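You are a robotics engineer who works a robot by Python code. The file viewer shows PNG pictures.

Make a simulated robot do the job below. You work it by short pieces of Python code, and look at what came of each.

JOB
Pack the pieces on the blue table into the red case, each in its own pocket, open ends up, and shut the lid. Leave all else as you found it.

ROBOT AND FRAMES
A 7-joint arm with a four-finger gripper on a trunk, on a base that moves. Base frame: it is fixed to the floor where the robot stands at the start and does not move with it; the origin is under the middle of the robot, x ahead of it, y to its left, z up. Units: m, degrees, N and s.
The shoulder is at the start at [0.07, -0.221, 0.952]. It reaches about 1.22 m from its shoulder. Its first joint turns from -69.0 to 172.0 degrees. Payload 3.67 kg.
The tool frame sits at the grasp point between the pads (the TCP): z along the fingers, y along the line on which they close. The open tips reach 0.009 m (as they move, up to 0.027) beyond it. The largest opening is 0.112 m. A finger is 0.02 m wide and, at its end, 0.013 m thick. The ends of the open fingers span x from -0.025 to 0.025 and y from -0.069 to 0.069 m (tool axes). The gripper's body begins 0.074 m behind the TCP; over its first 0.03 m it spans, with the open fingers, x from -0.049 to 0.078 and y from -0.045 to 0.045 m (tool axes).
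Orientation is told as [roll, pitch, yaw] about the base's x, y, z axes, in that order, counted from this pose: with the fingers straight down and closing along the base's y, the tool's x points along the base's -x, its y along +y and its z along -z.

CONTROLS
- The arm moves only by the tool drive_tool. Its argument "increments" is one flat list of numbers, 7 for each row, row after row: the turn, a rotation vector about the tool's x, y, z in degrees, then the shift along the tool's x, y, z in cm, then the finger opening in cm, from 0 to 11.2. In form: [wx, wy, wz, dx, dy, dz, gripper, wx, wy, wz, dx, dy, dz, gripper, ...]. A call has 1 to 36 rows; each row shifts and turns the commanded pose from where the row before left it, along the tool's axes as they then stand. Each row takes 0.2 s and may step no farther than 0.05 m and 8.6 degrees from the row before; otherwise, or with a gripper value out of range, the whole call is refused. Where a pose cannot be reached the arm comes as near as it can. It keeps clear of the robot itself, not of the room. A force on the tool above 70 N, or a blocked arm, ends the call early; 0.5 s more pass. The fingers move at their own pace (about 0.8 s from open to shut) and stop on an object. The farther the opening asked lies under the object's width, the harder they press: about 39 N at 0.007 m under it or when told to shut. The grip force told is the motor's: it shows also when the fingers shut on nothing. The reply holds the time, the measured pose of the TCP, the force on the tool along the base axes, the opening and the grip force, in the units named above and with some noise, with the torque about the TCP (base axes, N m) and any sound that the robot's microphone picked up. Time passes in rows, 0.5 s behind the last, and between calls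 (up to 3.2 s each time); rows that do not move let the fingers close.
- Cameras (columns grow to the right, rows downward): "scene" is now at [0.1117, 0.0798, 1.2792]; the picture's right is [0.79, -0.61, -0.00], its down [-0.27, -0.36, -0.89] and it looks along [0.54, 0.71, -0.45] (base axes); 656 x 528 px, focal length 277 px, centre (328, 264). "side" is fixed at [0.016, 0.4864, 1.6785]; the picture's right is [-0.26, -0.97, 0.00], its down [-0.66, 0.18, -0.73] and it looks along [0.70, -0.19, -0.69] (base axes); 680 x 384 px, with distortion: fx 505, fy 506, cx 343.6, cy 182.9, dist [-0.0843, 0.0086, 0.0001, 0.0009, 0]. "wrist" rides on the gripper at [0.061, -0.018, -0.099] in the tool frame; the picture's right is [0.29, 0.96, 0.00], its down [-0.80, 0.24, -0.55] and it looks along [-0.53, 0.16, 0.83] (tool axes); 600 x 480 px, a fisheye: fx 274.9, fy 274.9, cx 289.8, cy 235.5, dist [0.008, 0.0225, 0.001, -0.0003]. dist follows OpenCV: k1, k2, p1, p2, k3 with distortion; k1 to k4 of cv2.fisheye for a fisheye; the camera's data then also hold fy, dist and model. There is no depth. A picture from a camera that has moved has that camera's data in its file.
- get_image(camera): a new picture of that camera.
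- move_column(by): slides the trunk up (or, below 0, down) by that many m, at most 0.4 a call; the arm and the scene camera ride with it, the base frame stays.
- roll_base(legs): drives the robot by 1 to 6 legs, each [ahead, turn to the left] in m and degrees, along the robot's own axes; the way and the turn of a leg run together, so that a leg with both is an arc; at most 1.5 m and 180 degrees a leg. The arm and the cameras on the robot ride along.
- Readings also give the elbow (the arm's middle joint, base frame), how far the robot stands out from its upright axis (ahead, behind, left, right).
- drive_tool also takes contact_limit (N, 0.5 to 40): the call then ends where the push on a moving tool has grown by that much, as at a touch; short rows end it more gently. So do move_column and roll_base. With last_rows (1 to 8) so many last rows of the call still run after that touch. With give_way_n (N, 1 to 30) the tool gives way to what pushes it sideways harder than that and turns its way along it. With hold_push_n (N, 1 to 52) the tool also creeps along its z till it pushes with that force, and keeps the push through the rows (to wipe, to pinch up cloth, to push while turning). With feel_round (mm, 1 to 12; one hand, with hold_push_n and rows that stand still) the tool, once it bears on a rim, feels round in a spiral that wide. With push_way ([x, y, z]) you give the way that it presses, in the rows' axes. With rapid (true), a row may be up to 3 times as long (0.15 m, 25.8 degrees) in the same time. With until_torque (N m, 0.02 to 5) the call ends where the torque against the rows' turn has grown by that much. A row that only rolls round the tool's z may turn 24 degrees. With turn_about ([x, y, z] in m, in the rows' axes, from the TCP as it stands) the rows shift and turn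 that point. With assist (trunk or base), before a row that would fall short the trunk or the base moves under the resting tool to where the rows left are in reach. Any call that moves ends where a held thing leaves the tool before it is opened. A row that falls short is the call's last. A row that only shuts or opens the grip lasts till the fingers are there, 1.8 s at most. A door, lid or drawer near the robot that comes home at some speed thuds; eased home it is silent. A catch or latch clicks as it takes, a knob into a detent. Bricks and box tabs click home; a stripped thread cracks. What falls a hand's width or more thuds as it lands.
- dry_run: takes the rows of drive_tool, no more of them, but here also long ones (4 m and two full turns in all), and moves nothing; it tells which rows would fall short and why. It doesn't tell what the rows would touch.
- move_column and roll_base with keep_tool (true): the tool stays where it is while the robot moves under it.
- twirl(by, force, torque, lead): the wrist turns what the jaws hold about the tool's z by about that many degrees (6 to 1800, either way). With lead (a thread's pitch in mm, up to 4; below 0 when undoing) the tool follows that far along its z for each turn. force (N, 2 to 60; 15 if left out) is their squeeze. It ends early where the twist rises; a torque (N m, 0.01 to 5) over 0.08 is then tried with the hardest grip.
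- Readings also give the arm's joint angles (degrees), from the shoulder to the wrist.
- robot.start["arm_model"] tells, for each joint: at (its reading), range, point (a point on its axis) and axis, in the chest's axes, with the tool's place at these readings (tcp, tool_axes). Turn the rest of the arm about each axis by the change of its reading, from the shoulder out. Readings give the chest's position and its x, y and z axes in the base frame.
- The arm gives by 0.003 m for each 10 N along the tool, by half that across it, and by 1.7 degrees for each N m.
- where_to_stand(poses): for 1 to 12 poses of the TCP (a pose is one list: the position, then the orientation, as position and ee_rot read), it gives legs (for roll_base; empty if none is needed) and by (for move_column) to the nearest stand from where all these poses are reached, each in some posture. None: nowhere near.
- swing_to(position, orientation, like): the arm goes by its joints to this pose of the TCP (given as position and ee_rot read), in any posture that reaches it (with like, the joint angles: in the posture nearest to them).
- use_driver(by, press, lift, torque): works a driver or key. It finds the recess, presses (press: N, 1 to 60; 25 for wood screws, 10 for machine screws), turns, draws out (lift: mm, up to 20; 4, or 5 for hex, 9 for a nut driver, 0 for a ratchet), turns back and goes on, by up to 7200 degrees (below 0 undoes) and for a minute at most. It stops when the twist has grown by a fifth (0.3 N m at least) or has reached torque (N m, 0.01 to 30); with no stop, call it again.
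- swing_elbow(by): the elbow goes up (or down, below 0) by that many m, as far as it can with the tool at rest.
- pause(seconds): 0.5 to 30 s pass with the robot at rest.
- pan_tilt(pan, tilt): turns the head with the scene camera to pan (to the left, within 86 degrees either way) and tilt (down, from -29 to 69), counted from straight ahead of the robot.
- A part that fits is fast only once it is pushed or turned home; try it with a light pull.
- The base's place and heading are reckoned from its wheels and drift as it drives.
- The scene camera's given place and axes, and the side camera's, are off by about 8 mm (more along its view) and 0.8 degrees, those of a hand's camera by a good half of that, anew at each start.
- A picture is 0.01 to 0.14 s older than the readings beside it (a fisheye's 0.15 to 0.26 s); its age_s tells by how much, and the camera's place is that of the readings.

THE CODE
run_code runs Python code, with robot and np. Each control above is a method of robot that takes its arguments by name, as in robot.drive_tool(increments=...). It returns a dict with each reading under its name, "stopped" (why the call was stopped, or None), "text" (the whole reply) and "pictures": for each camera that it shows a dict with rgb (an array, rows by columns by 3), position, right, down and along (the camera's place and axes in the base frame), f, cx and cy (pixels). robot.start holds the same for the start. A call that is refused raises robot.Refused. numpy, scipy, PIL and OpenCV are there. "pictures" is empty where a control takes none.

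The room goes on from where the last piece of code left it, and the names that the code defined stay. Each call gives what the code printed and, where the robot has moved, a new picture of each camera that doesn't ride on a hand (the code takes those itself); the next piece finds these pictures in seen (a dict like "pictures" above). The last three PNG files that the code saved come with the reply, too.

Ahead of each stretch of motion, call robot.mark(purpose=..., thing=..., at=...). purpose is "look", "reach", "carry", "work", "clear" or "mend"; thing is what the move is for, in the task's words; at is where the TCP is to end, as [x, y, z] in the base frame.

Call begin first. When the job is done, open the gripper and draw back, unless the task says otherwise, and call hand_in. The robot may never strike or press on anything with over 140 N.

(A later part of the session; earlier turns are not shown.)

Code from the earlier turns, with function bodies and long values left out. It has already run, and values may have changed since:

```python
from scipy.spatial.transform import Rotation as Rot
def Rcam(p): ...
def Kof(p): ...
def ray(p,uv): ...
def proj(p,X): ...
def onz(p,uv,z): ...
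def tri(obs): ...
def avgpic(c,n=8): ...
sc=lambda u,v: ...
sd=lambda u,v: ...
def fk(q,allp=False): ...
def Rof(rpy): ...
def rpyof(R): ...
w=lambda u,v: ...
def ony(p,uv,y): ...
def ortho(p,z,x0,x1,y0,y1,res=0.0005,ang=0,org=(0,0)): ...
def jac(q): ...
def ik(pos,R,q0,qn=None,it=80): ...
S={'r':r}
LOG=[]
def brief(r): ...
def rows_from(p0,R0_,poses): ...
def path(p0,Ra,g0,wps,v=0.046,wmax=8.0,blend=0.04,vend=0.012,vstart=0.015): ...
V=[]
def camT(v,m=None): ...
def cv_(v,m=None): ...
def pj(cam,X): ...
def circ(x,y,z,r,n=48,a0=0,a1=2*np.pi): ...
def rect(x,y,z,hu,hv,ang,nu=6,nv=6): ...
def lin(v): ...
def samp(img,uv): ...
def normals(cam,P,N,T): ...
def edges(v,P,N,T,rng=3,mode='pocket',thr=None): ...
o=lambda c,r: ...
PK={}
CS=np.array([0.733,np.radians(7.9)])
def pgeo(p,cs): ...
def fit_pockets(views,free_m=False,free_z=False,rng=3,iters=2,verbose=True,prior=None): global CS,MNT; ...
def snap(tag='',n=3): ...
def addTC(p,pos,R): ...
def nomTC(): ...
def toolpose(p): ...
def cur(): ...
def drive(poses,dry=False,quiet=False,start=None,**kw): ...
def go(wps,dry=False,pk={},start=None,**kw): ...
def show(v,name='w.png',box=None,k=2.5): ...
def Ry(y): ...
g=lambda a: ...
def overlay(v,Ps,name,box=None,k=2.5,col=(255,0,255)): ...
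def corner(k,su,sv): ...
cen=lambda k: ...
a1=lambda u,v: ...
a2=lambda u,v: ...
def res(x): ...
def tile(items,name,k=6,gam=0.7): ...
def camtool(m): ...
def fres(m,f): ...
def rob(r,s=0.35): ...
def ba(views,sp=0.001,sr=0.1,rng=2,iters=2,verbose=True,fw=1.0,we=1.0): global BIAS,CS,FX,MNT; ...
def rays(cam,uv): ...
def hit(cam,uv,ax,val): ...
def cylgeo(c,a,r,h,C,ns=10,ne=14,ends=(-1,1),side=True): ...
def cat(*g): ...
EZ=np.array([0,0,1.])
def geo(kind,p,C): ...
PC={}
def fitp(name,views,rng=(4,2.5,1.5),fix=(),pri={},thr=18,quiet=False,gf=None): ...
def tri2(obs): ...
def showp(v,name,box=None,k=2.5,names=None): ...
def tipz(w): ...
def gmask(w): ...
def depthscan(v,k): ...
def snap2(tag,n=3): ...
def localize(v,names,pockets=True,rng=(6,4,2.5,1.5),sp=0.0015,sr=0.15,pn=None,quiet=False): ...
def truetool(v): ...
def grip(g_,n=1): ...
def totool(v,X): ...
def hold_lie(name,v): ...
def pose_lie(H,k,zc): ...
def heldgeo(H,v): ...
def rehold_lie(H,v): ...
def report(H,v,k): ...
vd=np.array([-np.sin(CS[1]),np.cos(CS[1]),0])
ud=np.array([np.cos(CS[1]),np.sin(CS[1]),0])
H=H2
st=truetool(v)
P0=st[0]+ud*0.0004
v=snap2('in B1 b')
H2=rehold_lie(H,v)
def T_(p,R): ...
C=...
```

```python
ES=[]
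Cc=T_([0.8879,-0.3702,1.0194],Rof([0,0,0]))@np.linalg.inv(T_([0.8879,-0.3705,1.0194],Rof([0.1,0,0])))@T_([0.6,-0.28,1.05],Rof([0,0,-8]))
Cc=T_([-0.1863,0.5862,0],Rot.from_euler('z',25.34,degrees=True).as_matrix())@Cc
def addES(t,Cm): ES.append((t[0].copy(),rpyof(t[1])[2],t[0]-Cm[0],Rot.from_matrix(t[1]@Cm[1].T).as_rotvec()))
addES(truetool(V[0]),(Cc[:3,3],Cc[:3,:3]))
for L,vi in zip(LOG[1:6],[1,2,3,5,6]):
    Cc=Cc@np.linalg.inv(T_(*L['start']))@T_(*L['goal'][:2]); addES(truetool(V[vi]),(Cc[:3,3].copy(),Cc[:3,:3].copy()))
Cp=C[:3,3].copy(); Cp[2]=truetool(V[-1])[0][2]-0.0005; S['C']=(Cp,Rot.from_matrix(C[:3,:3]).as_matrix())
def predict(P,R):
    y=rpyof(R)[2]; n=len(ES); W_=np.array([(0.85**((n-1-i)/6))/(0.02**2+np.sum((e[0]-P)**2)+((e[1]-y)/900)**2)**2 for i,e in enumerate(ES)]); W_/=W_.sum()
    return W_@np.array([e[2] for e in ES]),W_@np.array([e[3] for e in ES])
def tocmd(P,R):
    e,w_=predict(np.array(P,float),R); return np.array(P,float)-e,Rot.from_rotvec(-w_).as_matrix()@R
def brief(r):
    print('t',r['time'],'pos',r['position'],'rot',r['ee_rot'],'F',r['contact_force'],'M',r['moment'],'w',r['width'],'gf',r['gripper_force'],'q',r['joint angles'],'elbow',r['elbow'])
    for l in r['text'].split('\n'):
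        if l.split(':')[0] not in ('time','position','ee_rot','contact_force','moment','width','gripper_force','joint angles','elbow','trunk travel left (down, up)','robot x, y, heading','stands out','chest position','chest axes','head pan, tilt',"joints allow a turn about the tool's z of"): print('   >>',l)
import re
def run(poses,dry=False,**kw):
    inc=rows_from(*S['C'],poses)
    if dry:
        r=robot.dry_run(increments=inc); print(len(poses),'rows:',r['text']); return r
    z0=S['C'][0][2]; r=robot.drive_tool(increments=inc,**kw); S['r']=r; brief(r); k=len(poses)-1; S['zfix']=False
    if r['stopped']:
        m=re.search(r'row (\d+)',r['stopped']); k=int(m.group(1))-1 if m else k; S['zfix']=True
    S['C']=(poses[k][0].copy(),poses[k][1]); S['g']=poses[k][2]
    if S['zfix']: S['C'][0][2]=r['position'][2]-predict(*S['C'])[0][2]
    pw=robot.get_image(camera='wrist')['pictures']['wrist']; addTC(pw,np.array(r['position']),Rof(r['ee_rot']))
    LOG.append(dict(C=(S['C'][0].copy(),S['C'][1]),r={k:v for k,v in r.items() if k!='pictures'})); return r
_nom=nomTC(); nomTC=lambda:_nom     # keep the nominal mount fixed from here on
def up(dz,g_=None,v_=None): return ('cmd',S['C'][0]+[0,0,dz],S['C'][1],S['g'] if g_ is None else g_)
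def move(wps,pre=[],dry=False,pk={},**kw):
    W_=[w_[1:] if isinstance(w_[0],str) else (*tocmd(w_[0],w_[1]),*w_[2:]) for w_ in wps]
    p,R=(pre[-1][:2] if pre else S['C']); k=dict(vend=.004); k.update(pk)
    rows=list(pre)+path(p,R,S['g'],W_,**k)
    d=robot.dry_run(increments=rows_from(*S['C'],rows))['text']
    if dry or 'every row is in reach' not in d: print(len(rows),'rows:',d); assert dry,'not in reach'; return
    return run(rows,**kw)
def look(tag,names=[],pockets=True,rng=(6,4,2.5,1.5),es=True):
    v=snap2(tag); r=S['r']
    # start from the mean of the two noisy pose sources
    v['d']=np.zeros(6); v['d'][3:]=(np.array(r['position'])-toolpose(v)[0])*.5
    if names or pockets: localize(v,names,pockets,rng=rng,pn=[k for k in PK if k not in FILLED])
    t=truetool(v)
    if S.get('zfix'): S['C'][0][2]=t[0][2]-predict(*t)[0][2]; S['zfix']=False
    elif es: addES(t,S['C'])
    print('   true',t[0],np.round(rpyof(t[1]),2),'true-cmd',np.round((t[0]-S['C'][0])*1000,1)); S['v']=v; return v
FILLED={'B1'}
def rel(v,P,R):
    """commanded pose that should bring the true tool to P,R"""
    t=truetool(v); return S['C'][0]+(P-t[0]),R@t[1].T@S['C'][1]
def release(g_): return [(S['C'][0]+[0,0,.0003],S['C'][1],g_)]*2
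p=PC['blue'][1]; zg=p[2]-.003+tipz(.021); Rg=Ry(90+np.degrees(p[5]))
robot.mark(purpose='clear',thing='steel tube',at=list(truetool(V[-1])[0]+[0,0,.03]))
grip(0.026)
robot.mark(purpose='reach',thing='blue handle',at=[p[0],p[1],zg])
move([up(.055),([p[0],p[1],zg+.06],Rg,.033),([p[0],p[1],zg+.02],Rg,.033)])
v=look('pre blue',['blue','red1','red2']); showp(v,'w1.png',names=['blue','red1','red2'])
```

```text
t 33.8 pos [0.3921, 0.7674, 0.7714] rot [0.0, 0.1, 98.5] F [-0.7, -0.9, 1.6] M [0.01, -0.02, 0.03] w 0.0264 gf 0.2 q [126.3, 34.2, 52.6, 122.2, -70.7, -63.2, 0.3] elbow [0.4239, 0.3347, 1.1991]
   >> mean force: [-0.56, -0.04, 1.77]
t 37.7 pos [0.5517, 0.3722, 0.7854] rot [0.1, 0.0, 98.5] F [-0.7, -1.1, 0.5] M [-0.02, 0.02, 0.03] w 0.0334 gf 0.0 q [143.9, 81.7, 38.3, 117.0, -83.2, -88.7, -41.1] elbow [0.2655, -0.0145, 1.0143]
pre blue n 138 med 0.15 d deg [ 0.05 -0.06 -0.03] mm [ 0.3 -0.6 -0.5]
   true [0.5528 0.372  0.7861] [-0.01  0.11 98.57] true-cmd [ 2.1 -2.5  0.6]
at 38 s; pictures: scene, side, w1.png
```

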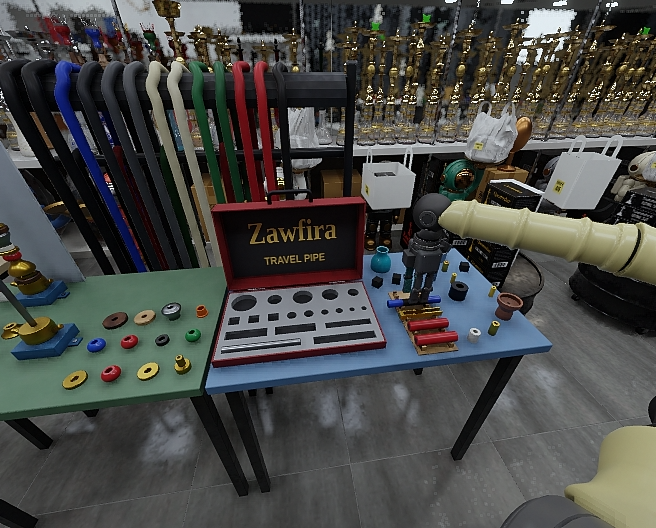

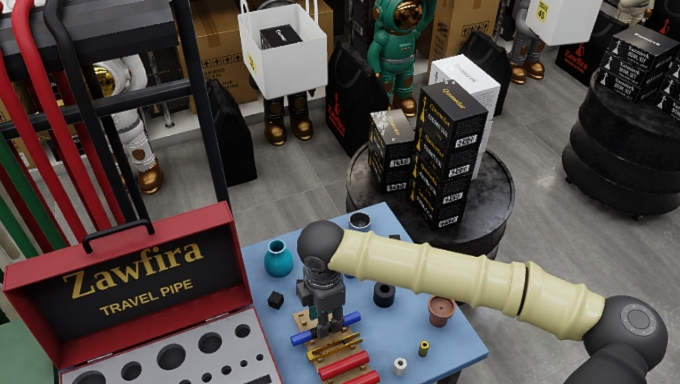

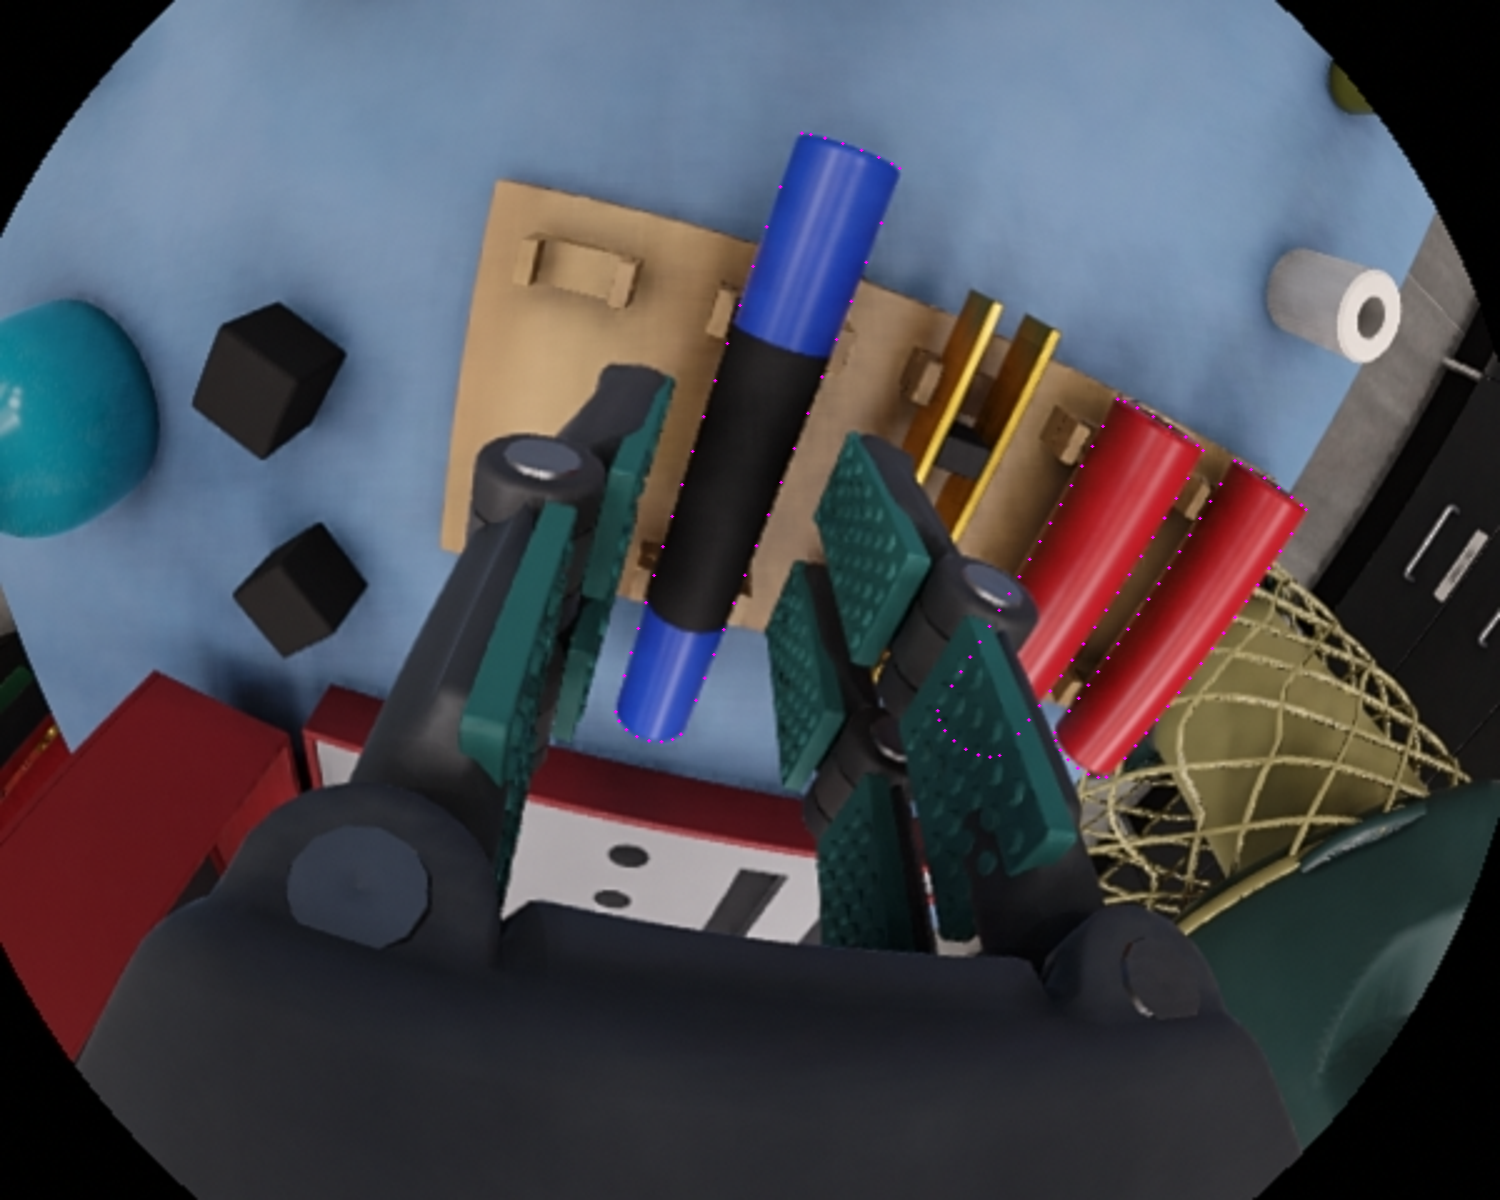

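```python
VT=[V[0],V[1],V[2],V[3],V[-1]]
p=fitp('blue',VT,rng=(1.5,1.2))
def descend_grip(v,P,R,g_,gopen=None):
    Pc,Rc=rel(v,P,R); p0,R0_=S['C']; go_=S['g'] if gopen is None else gopen
    mid=np.r_[Pc[:2],p0[2]+(Pc[2]-p0[2])*.4]
    rows=path(p0,R0_,S['g'],[(mid,Rc,go_),(Pc,Rc,go_)],vend=.003,vstart=.006,v=.016,blend=.005)+[(Pc,Rc,go_),(Pc,Rc,g_)]
    return run(rows)
zg=p[2]-.0035+tipz(.021)
descend_grip(S['v'],np.r_[p[:2],zg],Ry(90+np.degrees(p[5])),2*p[3]-.005)
v=look('held blue',['red1','red2'],rng=(4,2.5,1.5),es=False); H=hold_lie('blue',v)
def carry_lie(H,k,name,hover=.003):
    P,R=pose_lie(H,k,CS[0]+H['r']+hover)
    robot.mark(purpose='carry',thing=name,at=list(P-[0,0,hover+.008]))
    move([up(.055),(P+[0,0,.04],R,S['g']),(P,R,S['g'])],pk=dict(vend=.002))
    v=look('over '+k); H=rehold_lie(H,v); report(H,v,k); return H,v
assert S['r']['gripper_force']>10 and S['r']['width']>.017
H,v=carry_lie(H,'B2','blue handle')
overlay(v,[pgeo(PK[k],CS)[0] for k in PK]+[heldgeo(H,v)[0]],'w1.png')
```

```text
blue [551.5 371.2 741.5  10.3  74.5 144.2] [(48, 0.14), (48, 0.16), (23, 0.34), (21, 0.27), (42, 0.25)]
t 38.9 pos [0.5515, 0.3728, 0.7639] rot [0.1, 0.0, 98.0] F [-0.2, -0.6, 0.0] M [0.01, 0.0, 0.04] w 0.0209 gf 18.9 q [142.7, 81.8, 37.2, 117.4, -84.3, -86.7, -40.4] elbow [0.2635, -0.01, 1.0113]
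   >> mean force: [-0.05, -0.06, 0.16]
held blue n 77 med 0.22 d deg [-0.01 -0.09 -0.12] mm [-0.7  0.6 -0. ]
   true [0.5518 0.3733 0.7655] [ 0.17  0.02 98.04] true-cmd [ 2.4 -0.4  0.9]
blue [552.2 371.5 741.5  10.3  74.5 138.4] [(26, 0.31)]
in hand mm [ 1.7993 -0.2861 24.0391] [-1.     -0.002  -0.0004]
t 41.4 pos [0.4194, 0.5701, 0.7803] rot [0.2, -0.1, 98.4] F [-0.2, -0.3, -0.1] M [0.02, -0.02, 0.02] w 0.0209 gf 23.0 q [135.8, 60.0, 43.7, 131.8, -76.6, -72.9, -12.1] elbow [0.3547, 0.1131, 1.1371]
over B2 n 320 med 0.09 d deg [-0.07 -0.03  0.01] mm [ 1.  -1.1 -0.7]
   true [0.4196 0.5699 0.781 ] [ 0.16 -0.12 98.31] true-cmd [ 2.8 -2.5  0.9]
_h [ 1.9 -0.4 23.9  0.7 -0.  74.3] [(27, 0.26)]
held vs B2 : du -0.54 dv -1.34 mm, middle over foam 14.0 mm axis [-0.0008 -1.     -0.0021]
at 41 s; pictures: scene, side, w1.png
```

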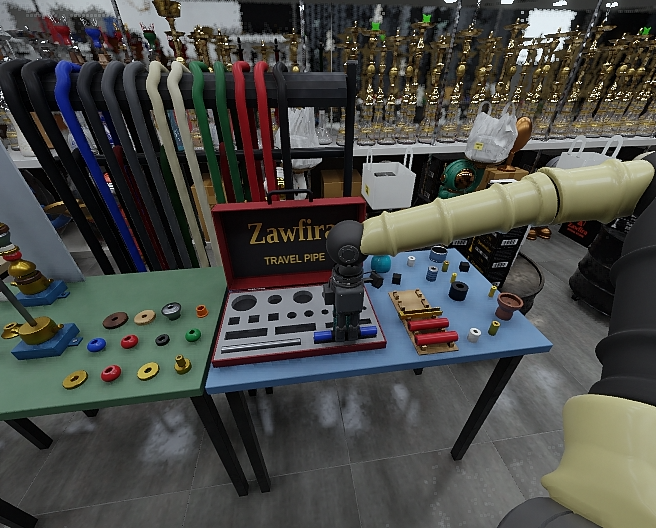

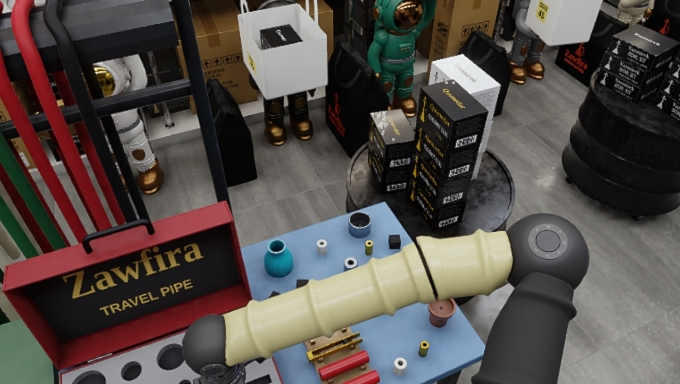

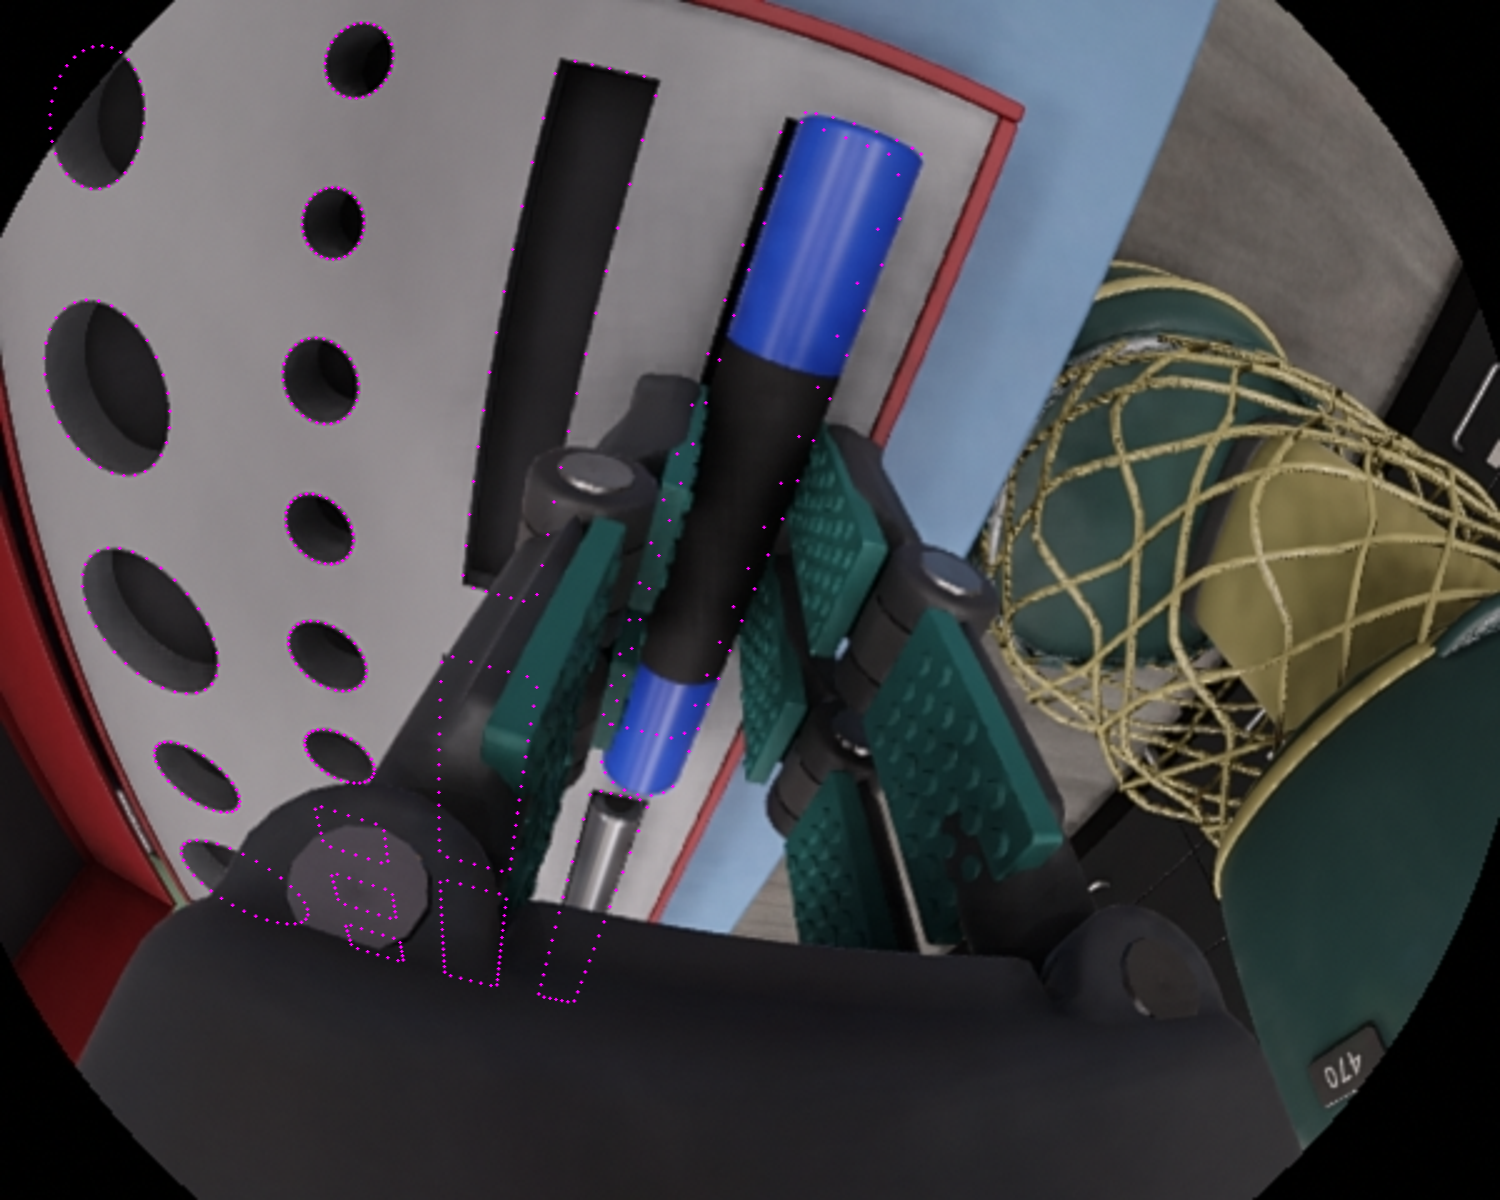

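```python
def offs(H,v,k):
    pt,R=truetool(v); c=pt+R@H['c']; d=np.r_[c[:2]-PK[k][:2],0]; return d,c[2]-CS[0]
def line_up(H,v,k,posef,bottom,tol=0.0005,tries=2,reh=None):
    """ease the held piece over pocket k while sinking; bottom = distance from H['c'] to the piece's underside"""
    for i in range(tries):
        d,h=offs(H,v,k); gap=h-bottom
        e=abs(d@vd) if len(PK[k])==4 and PK[k][3]>.02 and abs(d@ud)<.001 else np.linalg.norm(d)
        if e<tol: break
        P,R=posef(H,k,CS[0]+bottom+min(gap,max(.0012,gap-.0015))); Pc,Rc=rel(v,P,R)
        run([(Pc,Rc,S['g'])]*2); v=look('rim '+k,rng=(4,2.5,1.5),es=False)
        if reh: H=reh(H,v)
        report(H,v,k)
    return H,v
def seat(H,v,k,depth,bottom,limit=4,gain=1.0):
    d,h=offs(H,v,k); dz=h-bottom+depth+.0015; p0,R=S['C']; p1=p0-d*gain; n=int(np.ceil(dz/.003))
    r=run([(p1-[0,0,min(.0007,dz)],R,S['g'])]+[(p1-[0,0,dz*(i+1)/n],R,S['g']) for i in range(n)],contact_limit=limit)
    v=look('in '+k,rng=(4,2.5,1.5),es=False); return v
H,v=line_up(H,v,'B2',pose_lie,H['r'],reh=rehold_lie)
v=seat(H,v,'B2',H['r']-.0033,H['r']); H=rehold_lie(H,v); report(H,v,'B2'); print('tips over foam',truetool(v)[0][2]-tipz(S['r']['width'])-CS[0])
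show(v,'w1.png',(200,0,450,350),3)
```

```text
t 41.8 pos [0.4191, 0.5721, 0.7801] rot [0.2, 0.0, 98.4] F [-0.5, 0.6, 0.1] M [-0.02, -0.01, -0.01] w 0.0209 gf 23.2 q [135.6, 59.7, 43.7, 131.6, -76.7, -72.7, -12.1] elbow [0.3566, 0.1143, 1.1363]
rim B2 n 315 med 0.08 d deg [-0.07  0.01 -0.01] mm [-0.4 -2.6  0.2]
   true [0.42   0.5707 0.7803] [ 0.16 -0.06 98.25] true-cmd [ 3.  -3.2  1.7]
_h [ 1.9 -0.4 23.9  0.9 -0.5 74.3] [(26, 0.24)]
held vs B2 : du 0.00 dv -0.68 mm, middle over foam 13.4 mm axis [-0.002  -1.     -0.0005]
t 42.3 pos [0.4191, 0.5723, 0.7795] rot [-0.3, 0.0, 98.3] F [0.0, -0.4, -0.8] M [0.03, -0.02, -0.01] w 0.0209 gf 23.2 q [135.7, 59.6, 43.6, 131.9, -77.3, -72.4, -11.6] elbow [0.3566, 0.1143, 1.1363]
rim B2 n 312 med 0.09 d deg [-0.04 -0.44  0.08] mm [ 1.7 -0.9  0.1]
   true [0.4204 0.5717 0.7797] [ 0.07 -0.06 98.25] true-cmd [ 3.5 -2.9  2.6]
_h [ 1.9 -0.4 23.8  0.7 -1.  74.3] [(27, 0.25)]
held vs B2 : du 0.54 dv 0.27 mm, middle over foam 12.8 mm axis [-0.0019 -1.     -0.0001]
t 43.5 pos [0.4194, 0.5747, 0.7762] rot [-0.3, -0.1, 98.3] F [-0.8, -0.8, 0.8] M [0.07, 0.01, 0.04] w 0.0209 gf 22.6 q [135.5, 59.4, 43.5, 131.9, -77.4, -72.1, -11.5] elbow [0.3566, 0.1185, 1.1371]
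   >> stopped in row 3: the force on the tool changed by as much as was asked; the commanded pose now lies on the row's line, as far along as the tool got
in B2 n 309 med 0.08 d deg [-0.02 -0.07  0.09] mm [ 0.3 -1.4  0.5]
   true [0.4201 0.5728 0.7777] [-0.33 -0.01 98.26] true-cmd [ 3.8 -1.4  0.9]
_h [ 2.1 -0.4 23.7  1.5 -1.2 74.5] [(26, 0.19)]
held vs B2 : du 0.57 dv 1.19 mm, middle over foam 10.9 mm axis [-0.0024 -1.      0.001 ]
tips over foam 0.007412498209231844
at 43 s; pictures: scene, side, w1.png
```

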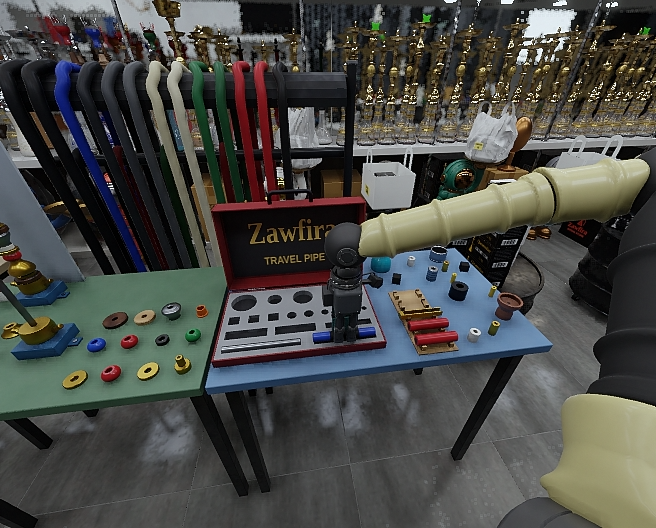

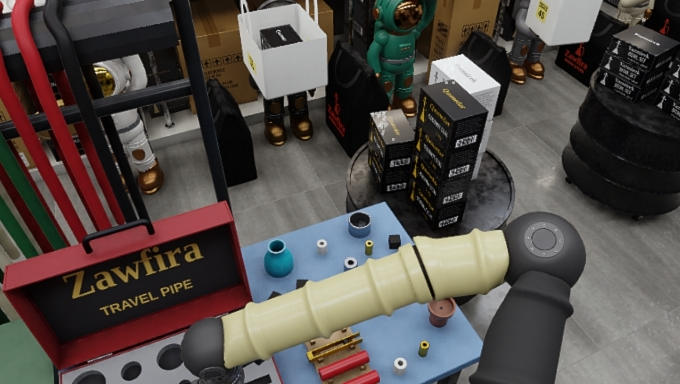

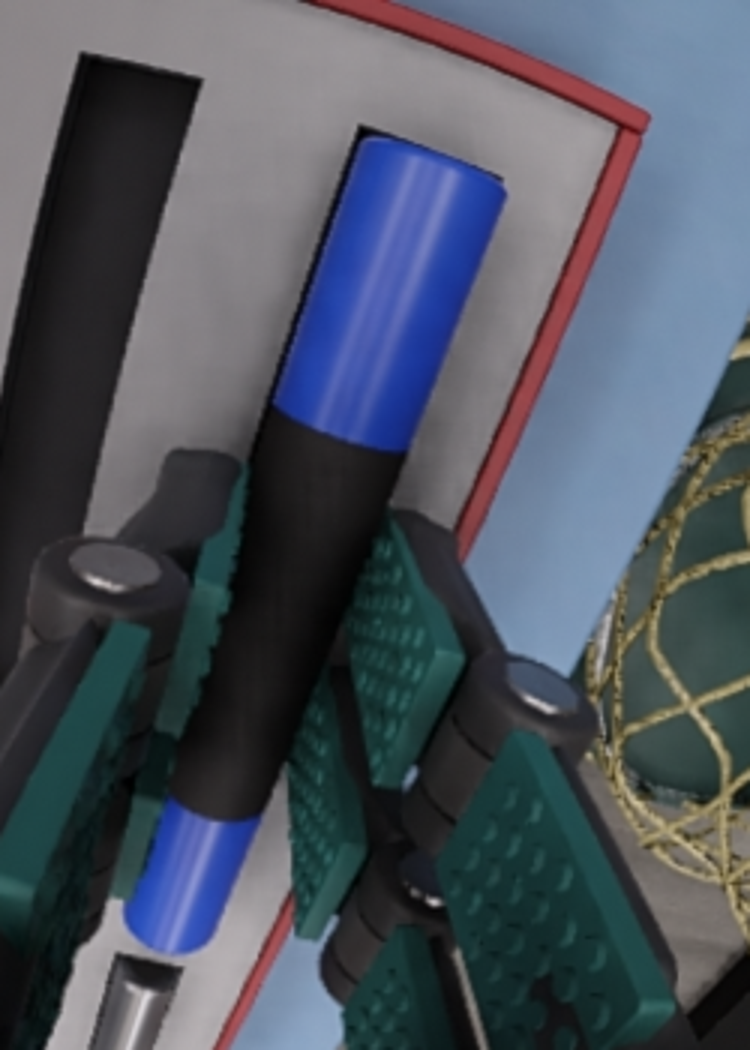

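```python
def slide_in(H,v,k,depth,bottom,limit=6,gain=1.15):
    d,h=offs(H,v,k); dz=h-bottom+depth+.0015; p0,R=S['C']; p1=p0-d*gain; p2=p0-d; n=int(np.ceil((dz-.002)/.003))
    rows=[(p1+[0,0,.0003],R,S['g']),(p1,R,S['g']),(p1-[0,0,.0008],R,S['g']),(p1-[0,0,.002],R,S['g'])]+[(p2-[0,0,.002+(dz-.002)*(i+1)/n],R,S['g']) for i in range(n)]
    run(rows,contact_limit=limit); return look('in '+k,rng=(4,2.5,1.5),es=False)
v=slide_in(H,v,'B2',H['r']-.0033,H['r']); H=rehold_lie(H,v); report(H,v,'B2'); print('tips over foam',truetool(v)[0][2]-tipz(S['r']['width'])-CS[0])
show(v,'w1.png',(200,0,450,350),3)
```

```text
t 45.5 pos [0.4189, 0.5712, 0.7712] rot [-0.2, 0.2, 98.4] F [-0.3, -3.8, 0.9] M [-0.11, 0.01, 0.08] w 0.0209 gf 23.8 q [135.3, 59.4, 42.9, 132.0, -77.9, -71.7, -11.5] elbow [0.3561, 0.1187, 1.1362]
   >> stopped in row 7: the force on the tool changed by as much as was asked; the commanded pose now lies on the row's line, as far along as the tool got
in B2 n 306 med 0.08 d deg [-0.07  0.04  0.09] mm [-1.3 -0.2  1. ]
   true [0.4193 0.5717 0.7716] [-0.23  0.05 98.33] true-cmd [ 3.4 -1.2  0.9]
_h [ 2.2 -0.4 23.6  1.1 -1.8 74.4] [(27, 0.26)]
held vs B2 : du -0.37 dv 0.18 mm, middle over foam 4.9 mm axis [-0.0008 -1.      0.0026]
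tips over foam 0.001259815890066518
at 45 s; pictures: scene, side, w1.png
```

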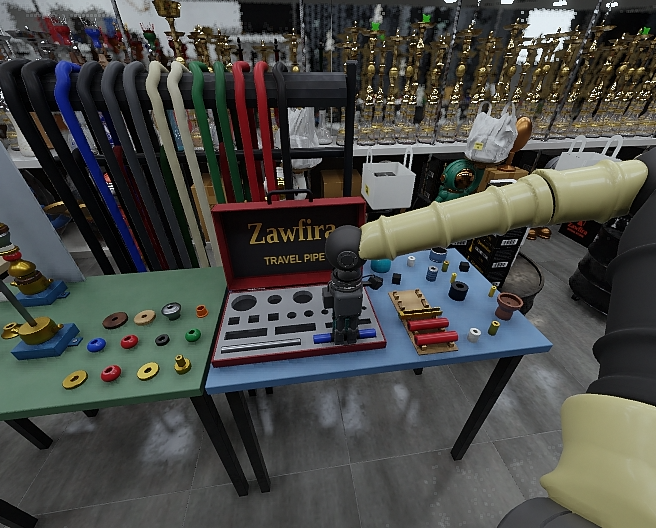

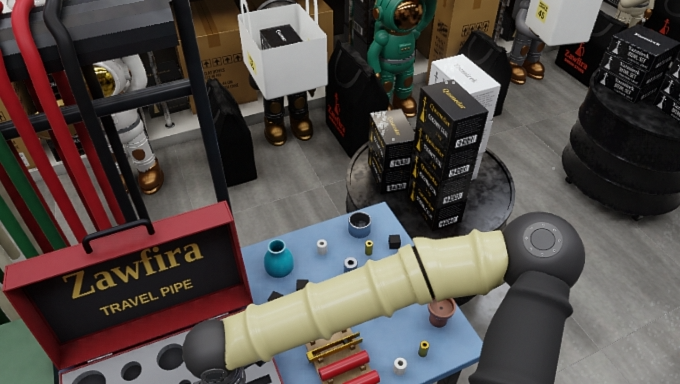

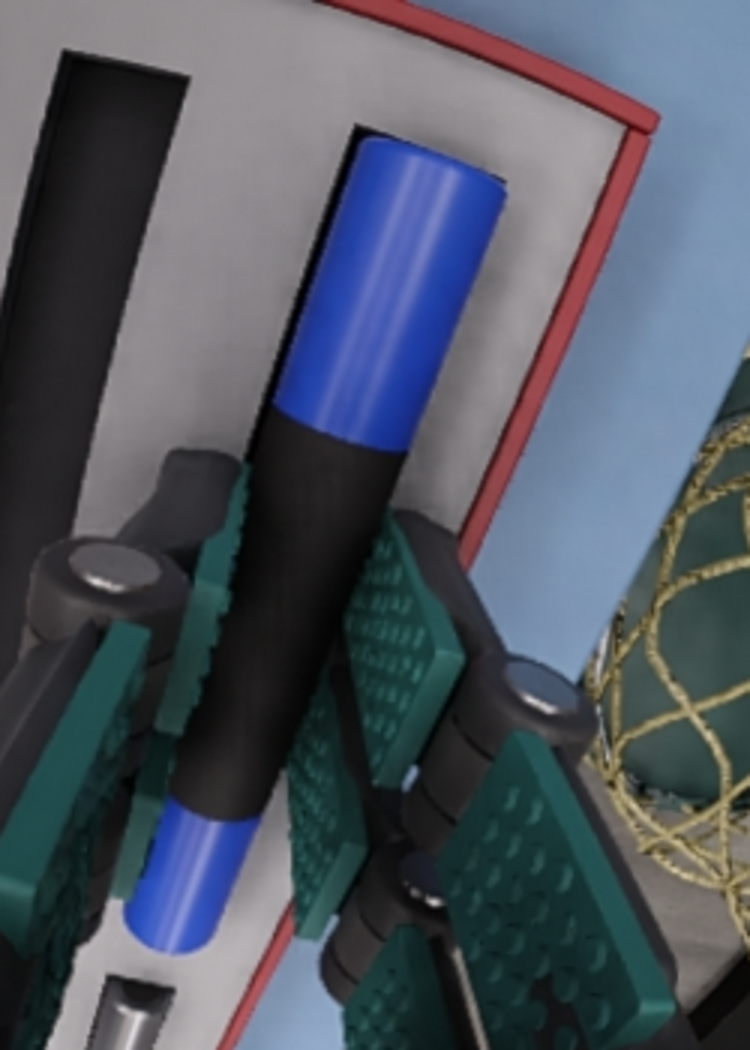

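```python
VN={v['tag']:v for v in V}
a=tri2([(V[3],w(1213,420)),(VN['pre blue'],w(998,305)),(V[2],w(1083,347)),(V[0],w(300,134)),(V[1],w(573,8))]); b=tri2([(V[3],w(1257,440)),(VN['pre blue'],w(1056,332)),(V[2],w(1123,368)),(V[0],w(307,112))])
c_=tri2([(V[3],w(1173,390)),(VN['pre blue'],w(974,291)),(V[2],w(1060,333))]); e1=tri2([(V[0],w(462,187)),(V[1],w(753,234))]); e2=tri2([(V[0],w(474,161)),(V[1],w(782,213))])
print(a,b,c_,e1,e2,np.linalg.norm(a-b),np.linalg.norm((a+b-e1-e2)/2))
ct_=(a+b+e1+e2)/4; print(ct_)
FILLED.add('B2')
robot.mark(purpose='clear',thing='blue handle',at=list(truetool(v)[0]+[0,0,.03]))
grip(0.030)
zg=ct_[2]-.008+tipz(.017); Rg=Ry(98.3)
robot.mark(purpose='reach',thing='gold tongs',at=[ct_[0],ct_[1],zg])
def still(n=1): return run([(S['C'][0],S['C'][1],S['g'])]*n)
def move(wps,pre=[],dry=False,pk={},hold=1,**kw):
    W_=[w_[1:] if isinstance(w_[0],str) else (*tocmd(w_[0],w_[1]),*w_[2:]) for w_ in wps]
    p,R=(pre[-1][:2] if pre else S['C']); k=dict(vend=.003); k.update(pk)
    rows=list(pre)+path(p,R,S['g'],W_,**k); rows+=[rows[-1]]*hold
    d=robot.dry_run(increments=rows_from(*S['C'],rows))['text']
    if dry or 'every row is in reach' not in d: print(len(rows),'rows:',d); assert dry,'not in reach'; return
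    return run(rows,**kw)
move([up(.05),([ct_[0],ct_[1],zg+.05],Rg,.030),([ct_[0],ct_[1],zg+.016],Rg,.030)])
v=look('pre tongs',['red1','red2']); show(v,'w1.png')
```

```text
[0.5219 0.3097 0.7462] [0.5081 0.3074 0.7463] [0.5224 0.3092 0.7315] [0.5058 0.4234 0.745 ] [0.4909 0.421  0.7392] 0.014030705404132556 0.11487967327219502
[0.5067 0.3654 0.7442]
t 46.5 pos [0.4212, 0.5727, 0.7735] rot [-0.2, 0.1, 98.4] F [2.2, -0.4, 1.5] M [0.0, 0.02, 0.02] w 0.0302 gf 0.1 q [135.3, 59.3, 43.0, 131.9, -77.7, -71.7, -11.6] elbow [0.3582, 0.1169, 1.137]
   >> mean force: [1.32, -1.53, 2.63]
t 48.7 pos [0.507, 0.3655, 0.7797] rot [0.1, -0.1, 97.9] F [1.0, 0.8, 0.2] M [0.0, 0.01, 0.0] w 0.0302 gf 0.0 q [148.5, 87.5, 36.4, 123.3, -85.4, -92.8, -37.7] elbow [0.2349, -0.0353, 0.9747]
pre tongs n 53 med 0.17 d deg [-0.12  0.03 -0.05] mm [-1.6 -0.1  1. ]
   true [0.5063 0.3659 0.7813] [-0.07 -0.28 97.94] true-cmd [ 1.5 -2.1  2.5]
at 49 s; pictures: scene, side, w1.png
```

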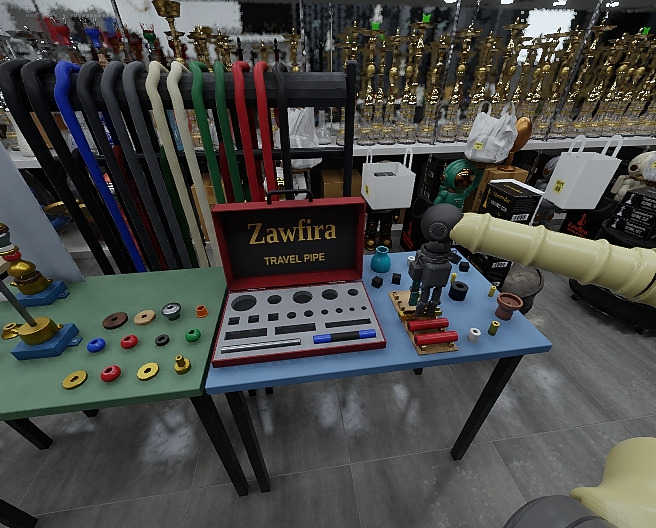

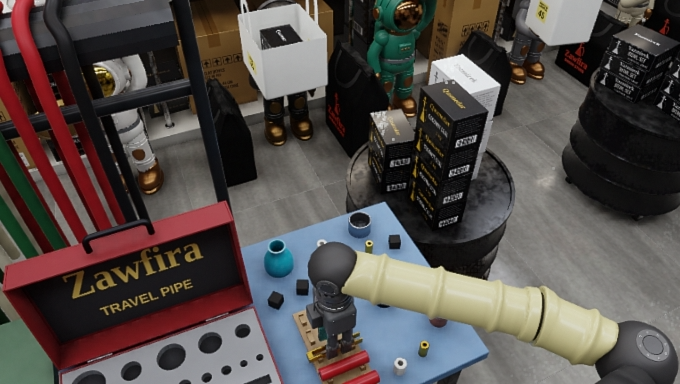

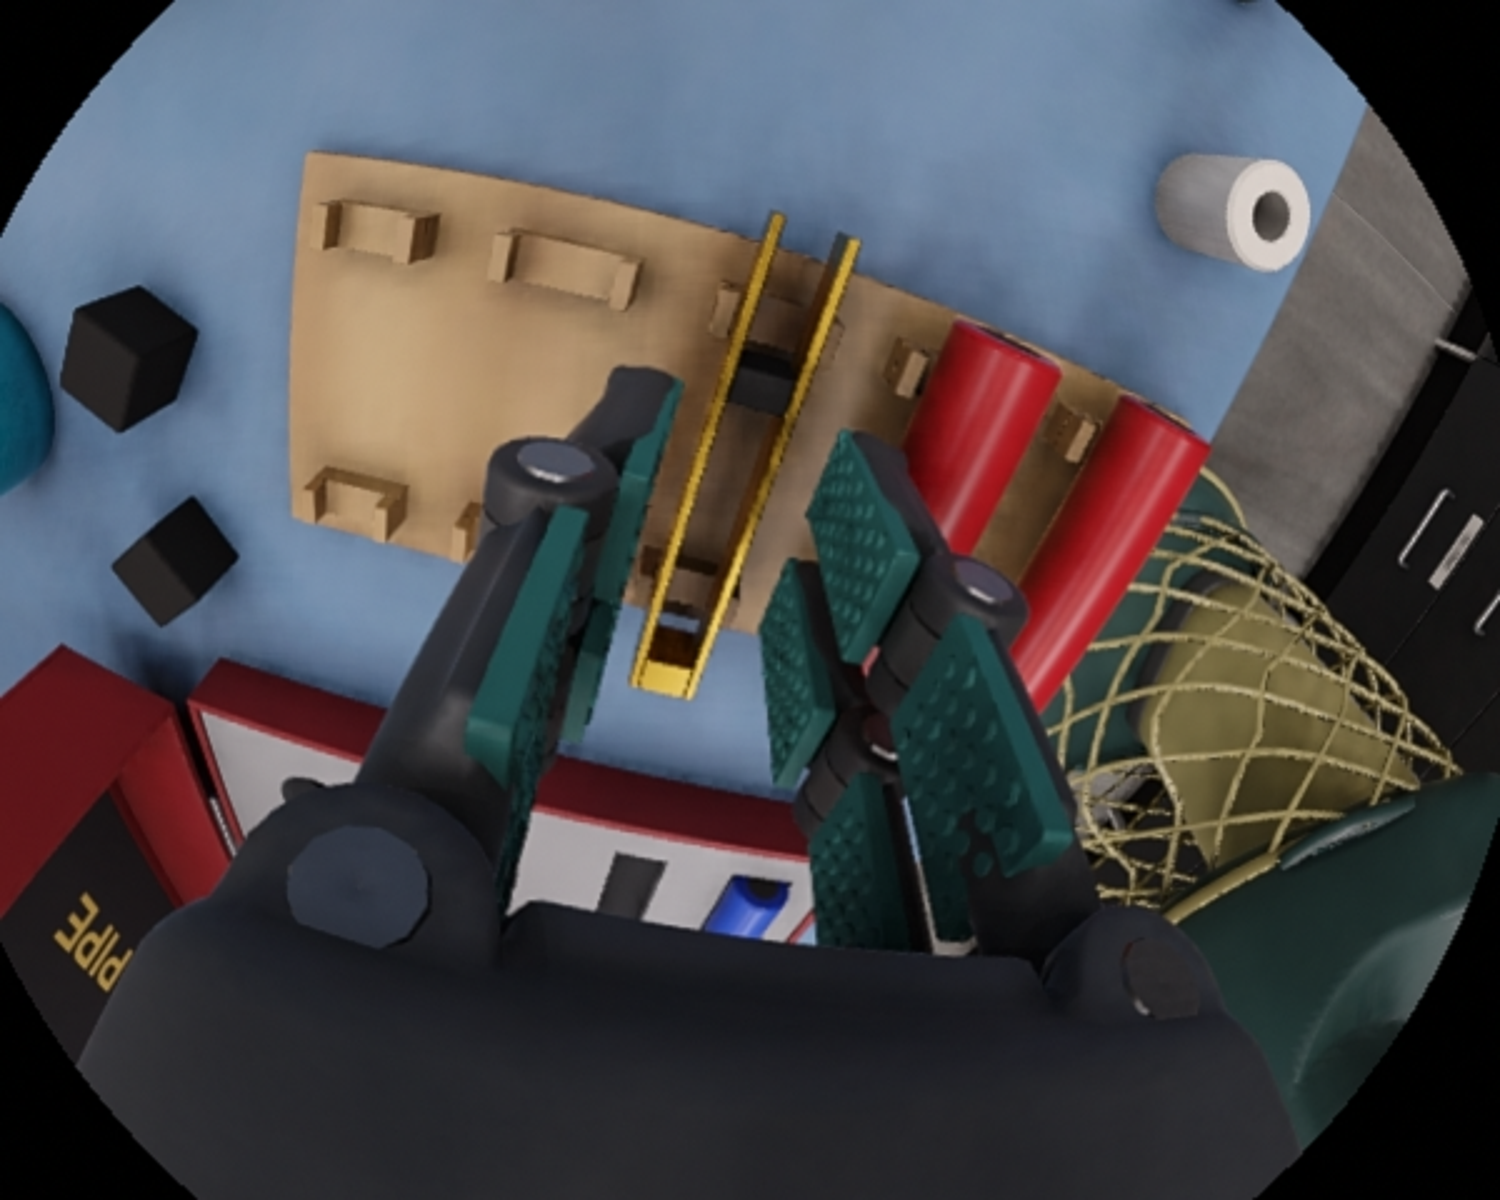

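```python
def tonggeo(c,a,n,hu,hv):
    u=np.cross(a,n);P=[];N=[];T=[]
    for s in(-1,1):
        for t in np.linspace(-.9,.9,14): P.append(c+s*hu*u+t*hv*a);N.append(s*u);T.append(a)
        for t in(.86,.88,.9): P.append(c-hv*a+s*hu*t*u);N.append(-a);T.append(u)
    for t in np.linspace(-.7,.7,6): P.append(c+hv*a+t*hu*u);N.append(a);T.append(u)
    return np.array(P),np.array(N),np.array(T)
_geo=geo
def geo(kind,p,C):
    if kind=='tongs': return tonggeo(p[:3],np.array([-np.sin(p[5]),np.cos(p[5]),0]),EZ,p[3],p[4])
    return _geo(kind,p,C)
PC['tongs']=('tongs',np.r_[ct_[:2],.746,.0085,.058,CS[1]]); v=S['v']
p=fitp('tongs',[v,V[2],V[3],VN['pre blue'],V[1]],rng=(2.5,1.5,1.2)); p=fitp('tongs',[v],rng=(1.5,1.2),fix=(2,))
showp(v,'w1.png',(230,70,370,300),5,names=['tongs'])
descend_grip(v,np.r_[p[:2],p[2]-.008+tipz(.017)],Ry(90+np.degrees(p[5])),.012)
v=look('held tongs',['red1','red2'],rng=(4,2.5,1.5),es=False)
p=fitp('tongs',[v],rng=(3,2,1.2),fix=(2,3,4)); R=truetool(v)[1]
H=dict(name='tongs',c=totool(v,p[:3]),a=np.array([-np.sin(p[5]),np.cos(p[5]),0])@R,n=EZ@R,r=.0142,hu=p[3],h=p[4]); print(H)
showp(v,'w2.png',(230,50,380,330),5,names=['tongs'])
```

```text
tongs [506.8 365.1 746.3   8.2  57.8 147. ] [(40, 0.14), (21, 0.16), (23, 0.18), (16, 0.17), (32, 0.19)]
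tongs [506.7 365.2 746.3   8.1  57.8 146.9] [(40, 0.11)]
t 50.2 pos [0.5066, 0.3656, 0.7628] rot [0.3, 0.4, 98.4] F [-1.6, -0.6, 0.4] M [0.0, 0.04, 0.02] w 0.0174 gf 23.0 q [147.3, 87.2, 35.3, 123.4, -86.6, -91.3, -38.1] elbow [0.2408, -0.0279, 0.9746]
   >> mean force: [-1.04, -0.64, 0.23]
held tongs n 46 med 0.39 d deg [ 0.04 -0.02 -0.03] mm [-1.3 -1.1 -0.7]
   true [0.5066 0.3658 0.7627] [ 0.24  0.35 98.44] true-cmd [ 1.4 -1.5 -0.3]
tongs [506.9 365.2 746.3   8.1  57.8 145.5] [(20, 0.15)]
{'name': 'tongs', 'c': array([ 0.0005, -0.0003,  0.0164]), 'a': array([-1.    , -0.0019, -0.0062]), 'n': array([ 0.0062,  0.0043, -1.    ]), 'r': 0.0142, 'hu': np.float64(0.008115040895320365), 'h': np.float64(0.05784634409613478)}
at 50 s; pictures: scene, side, w1.png, w2.png
```

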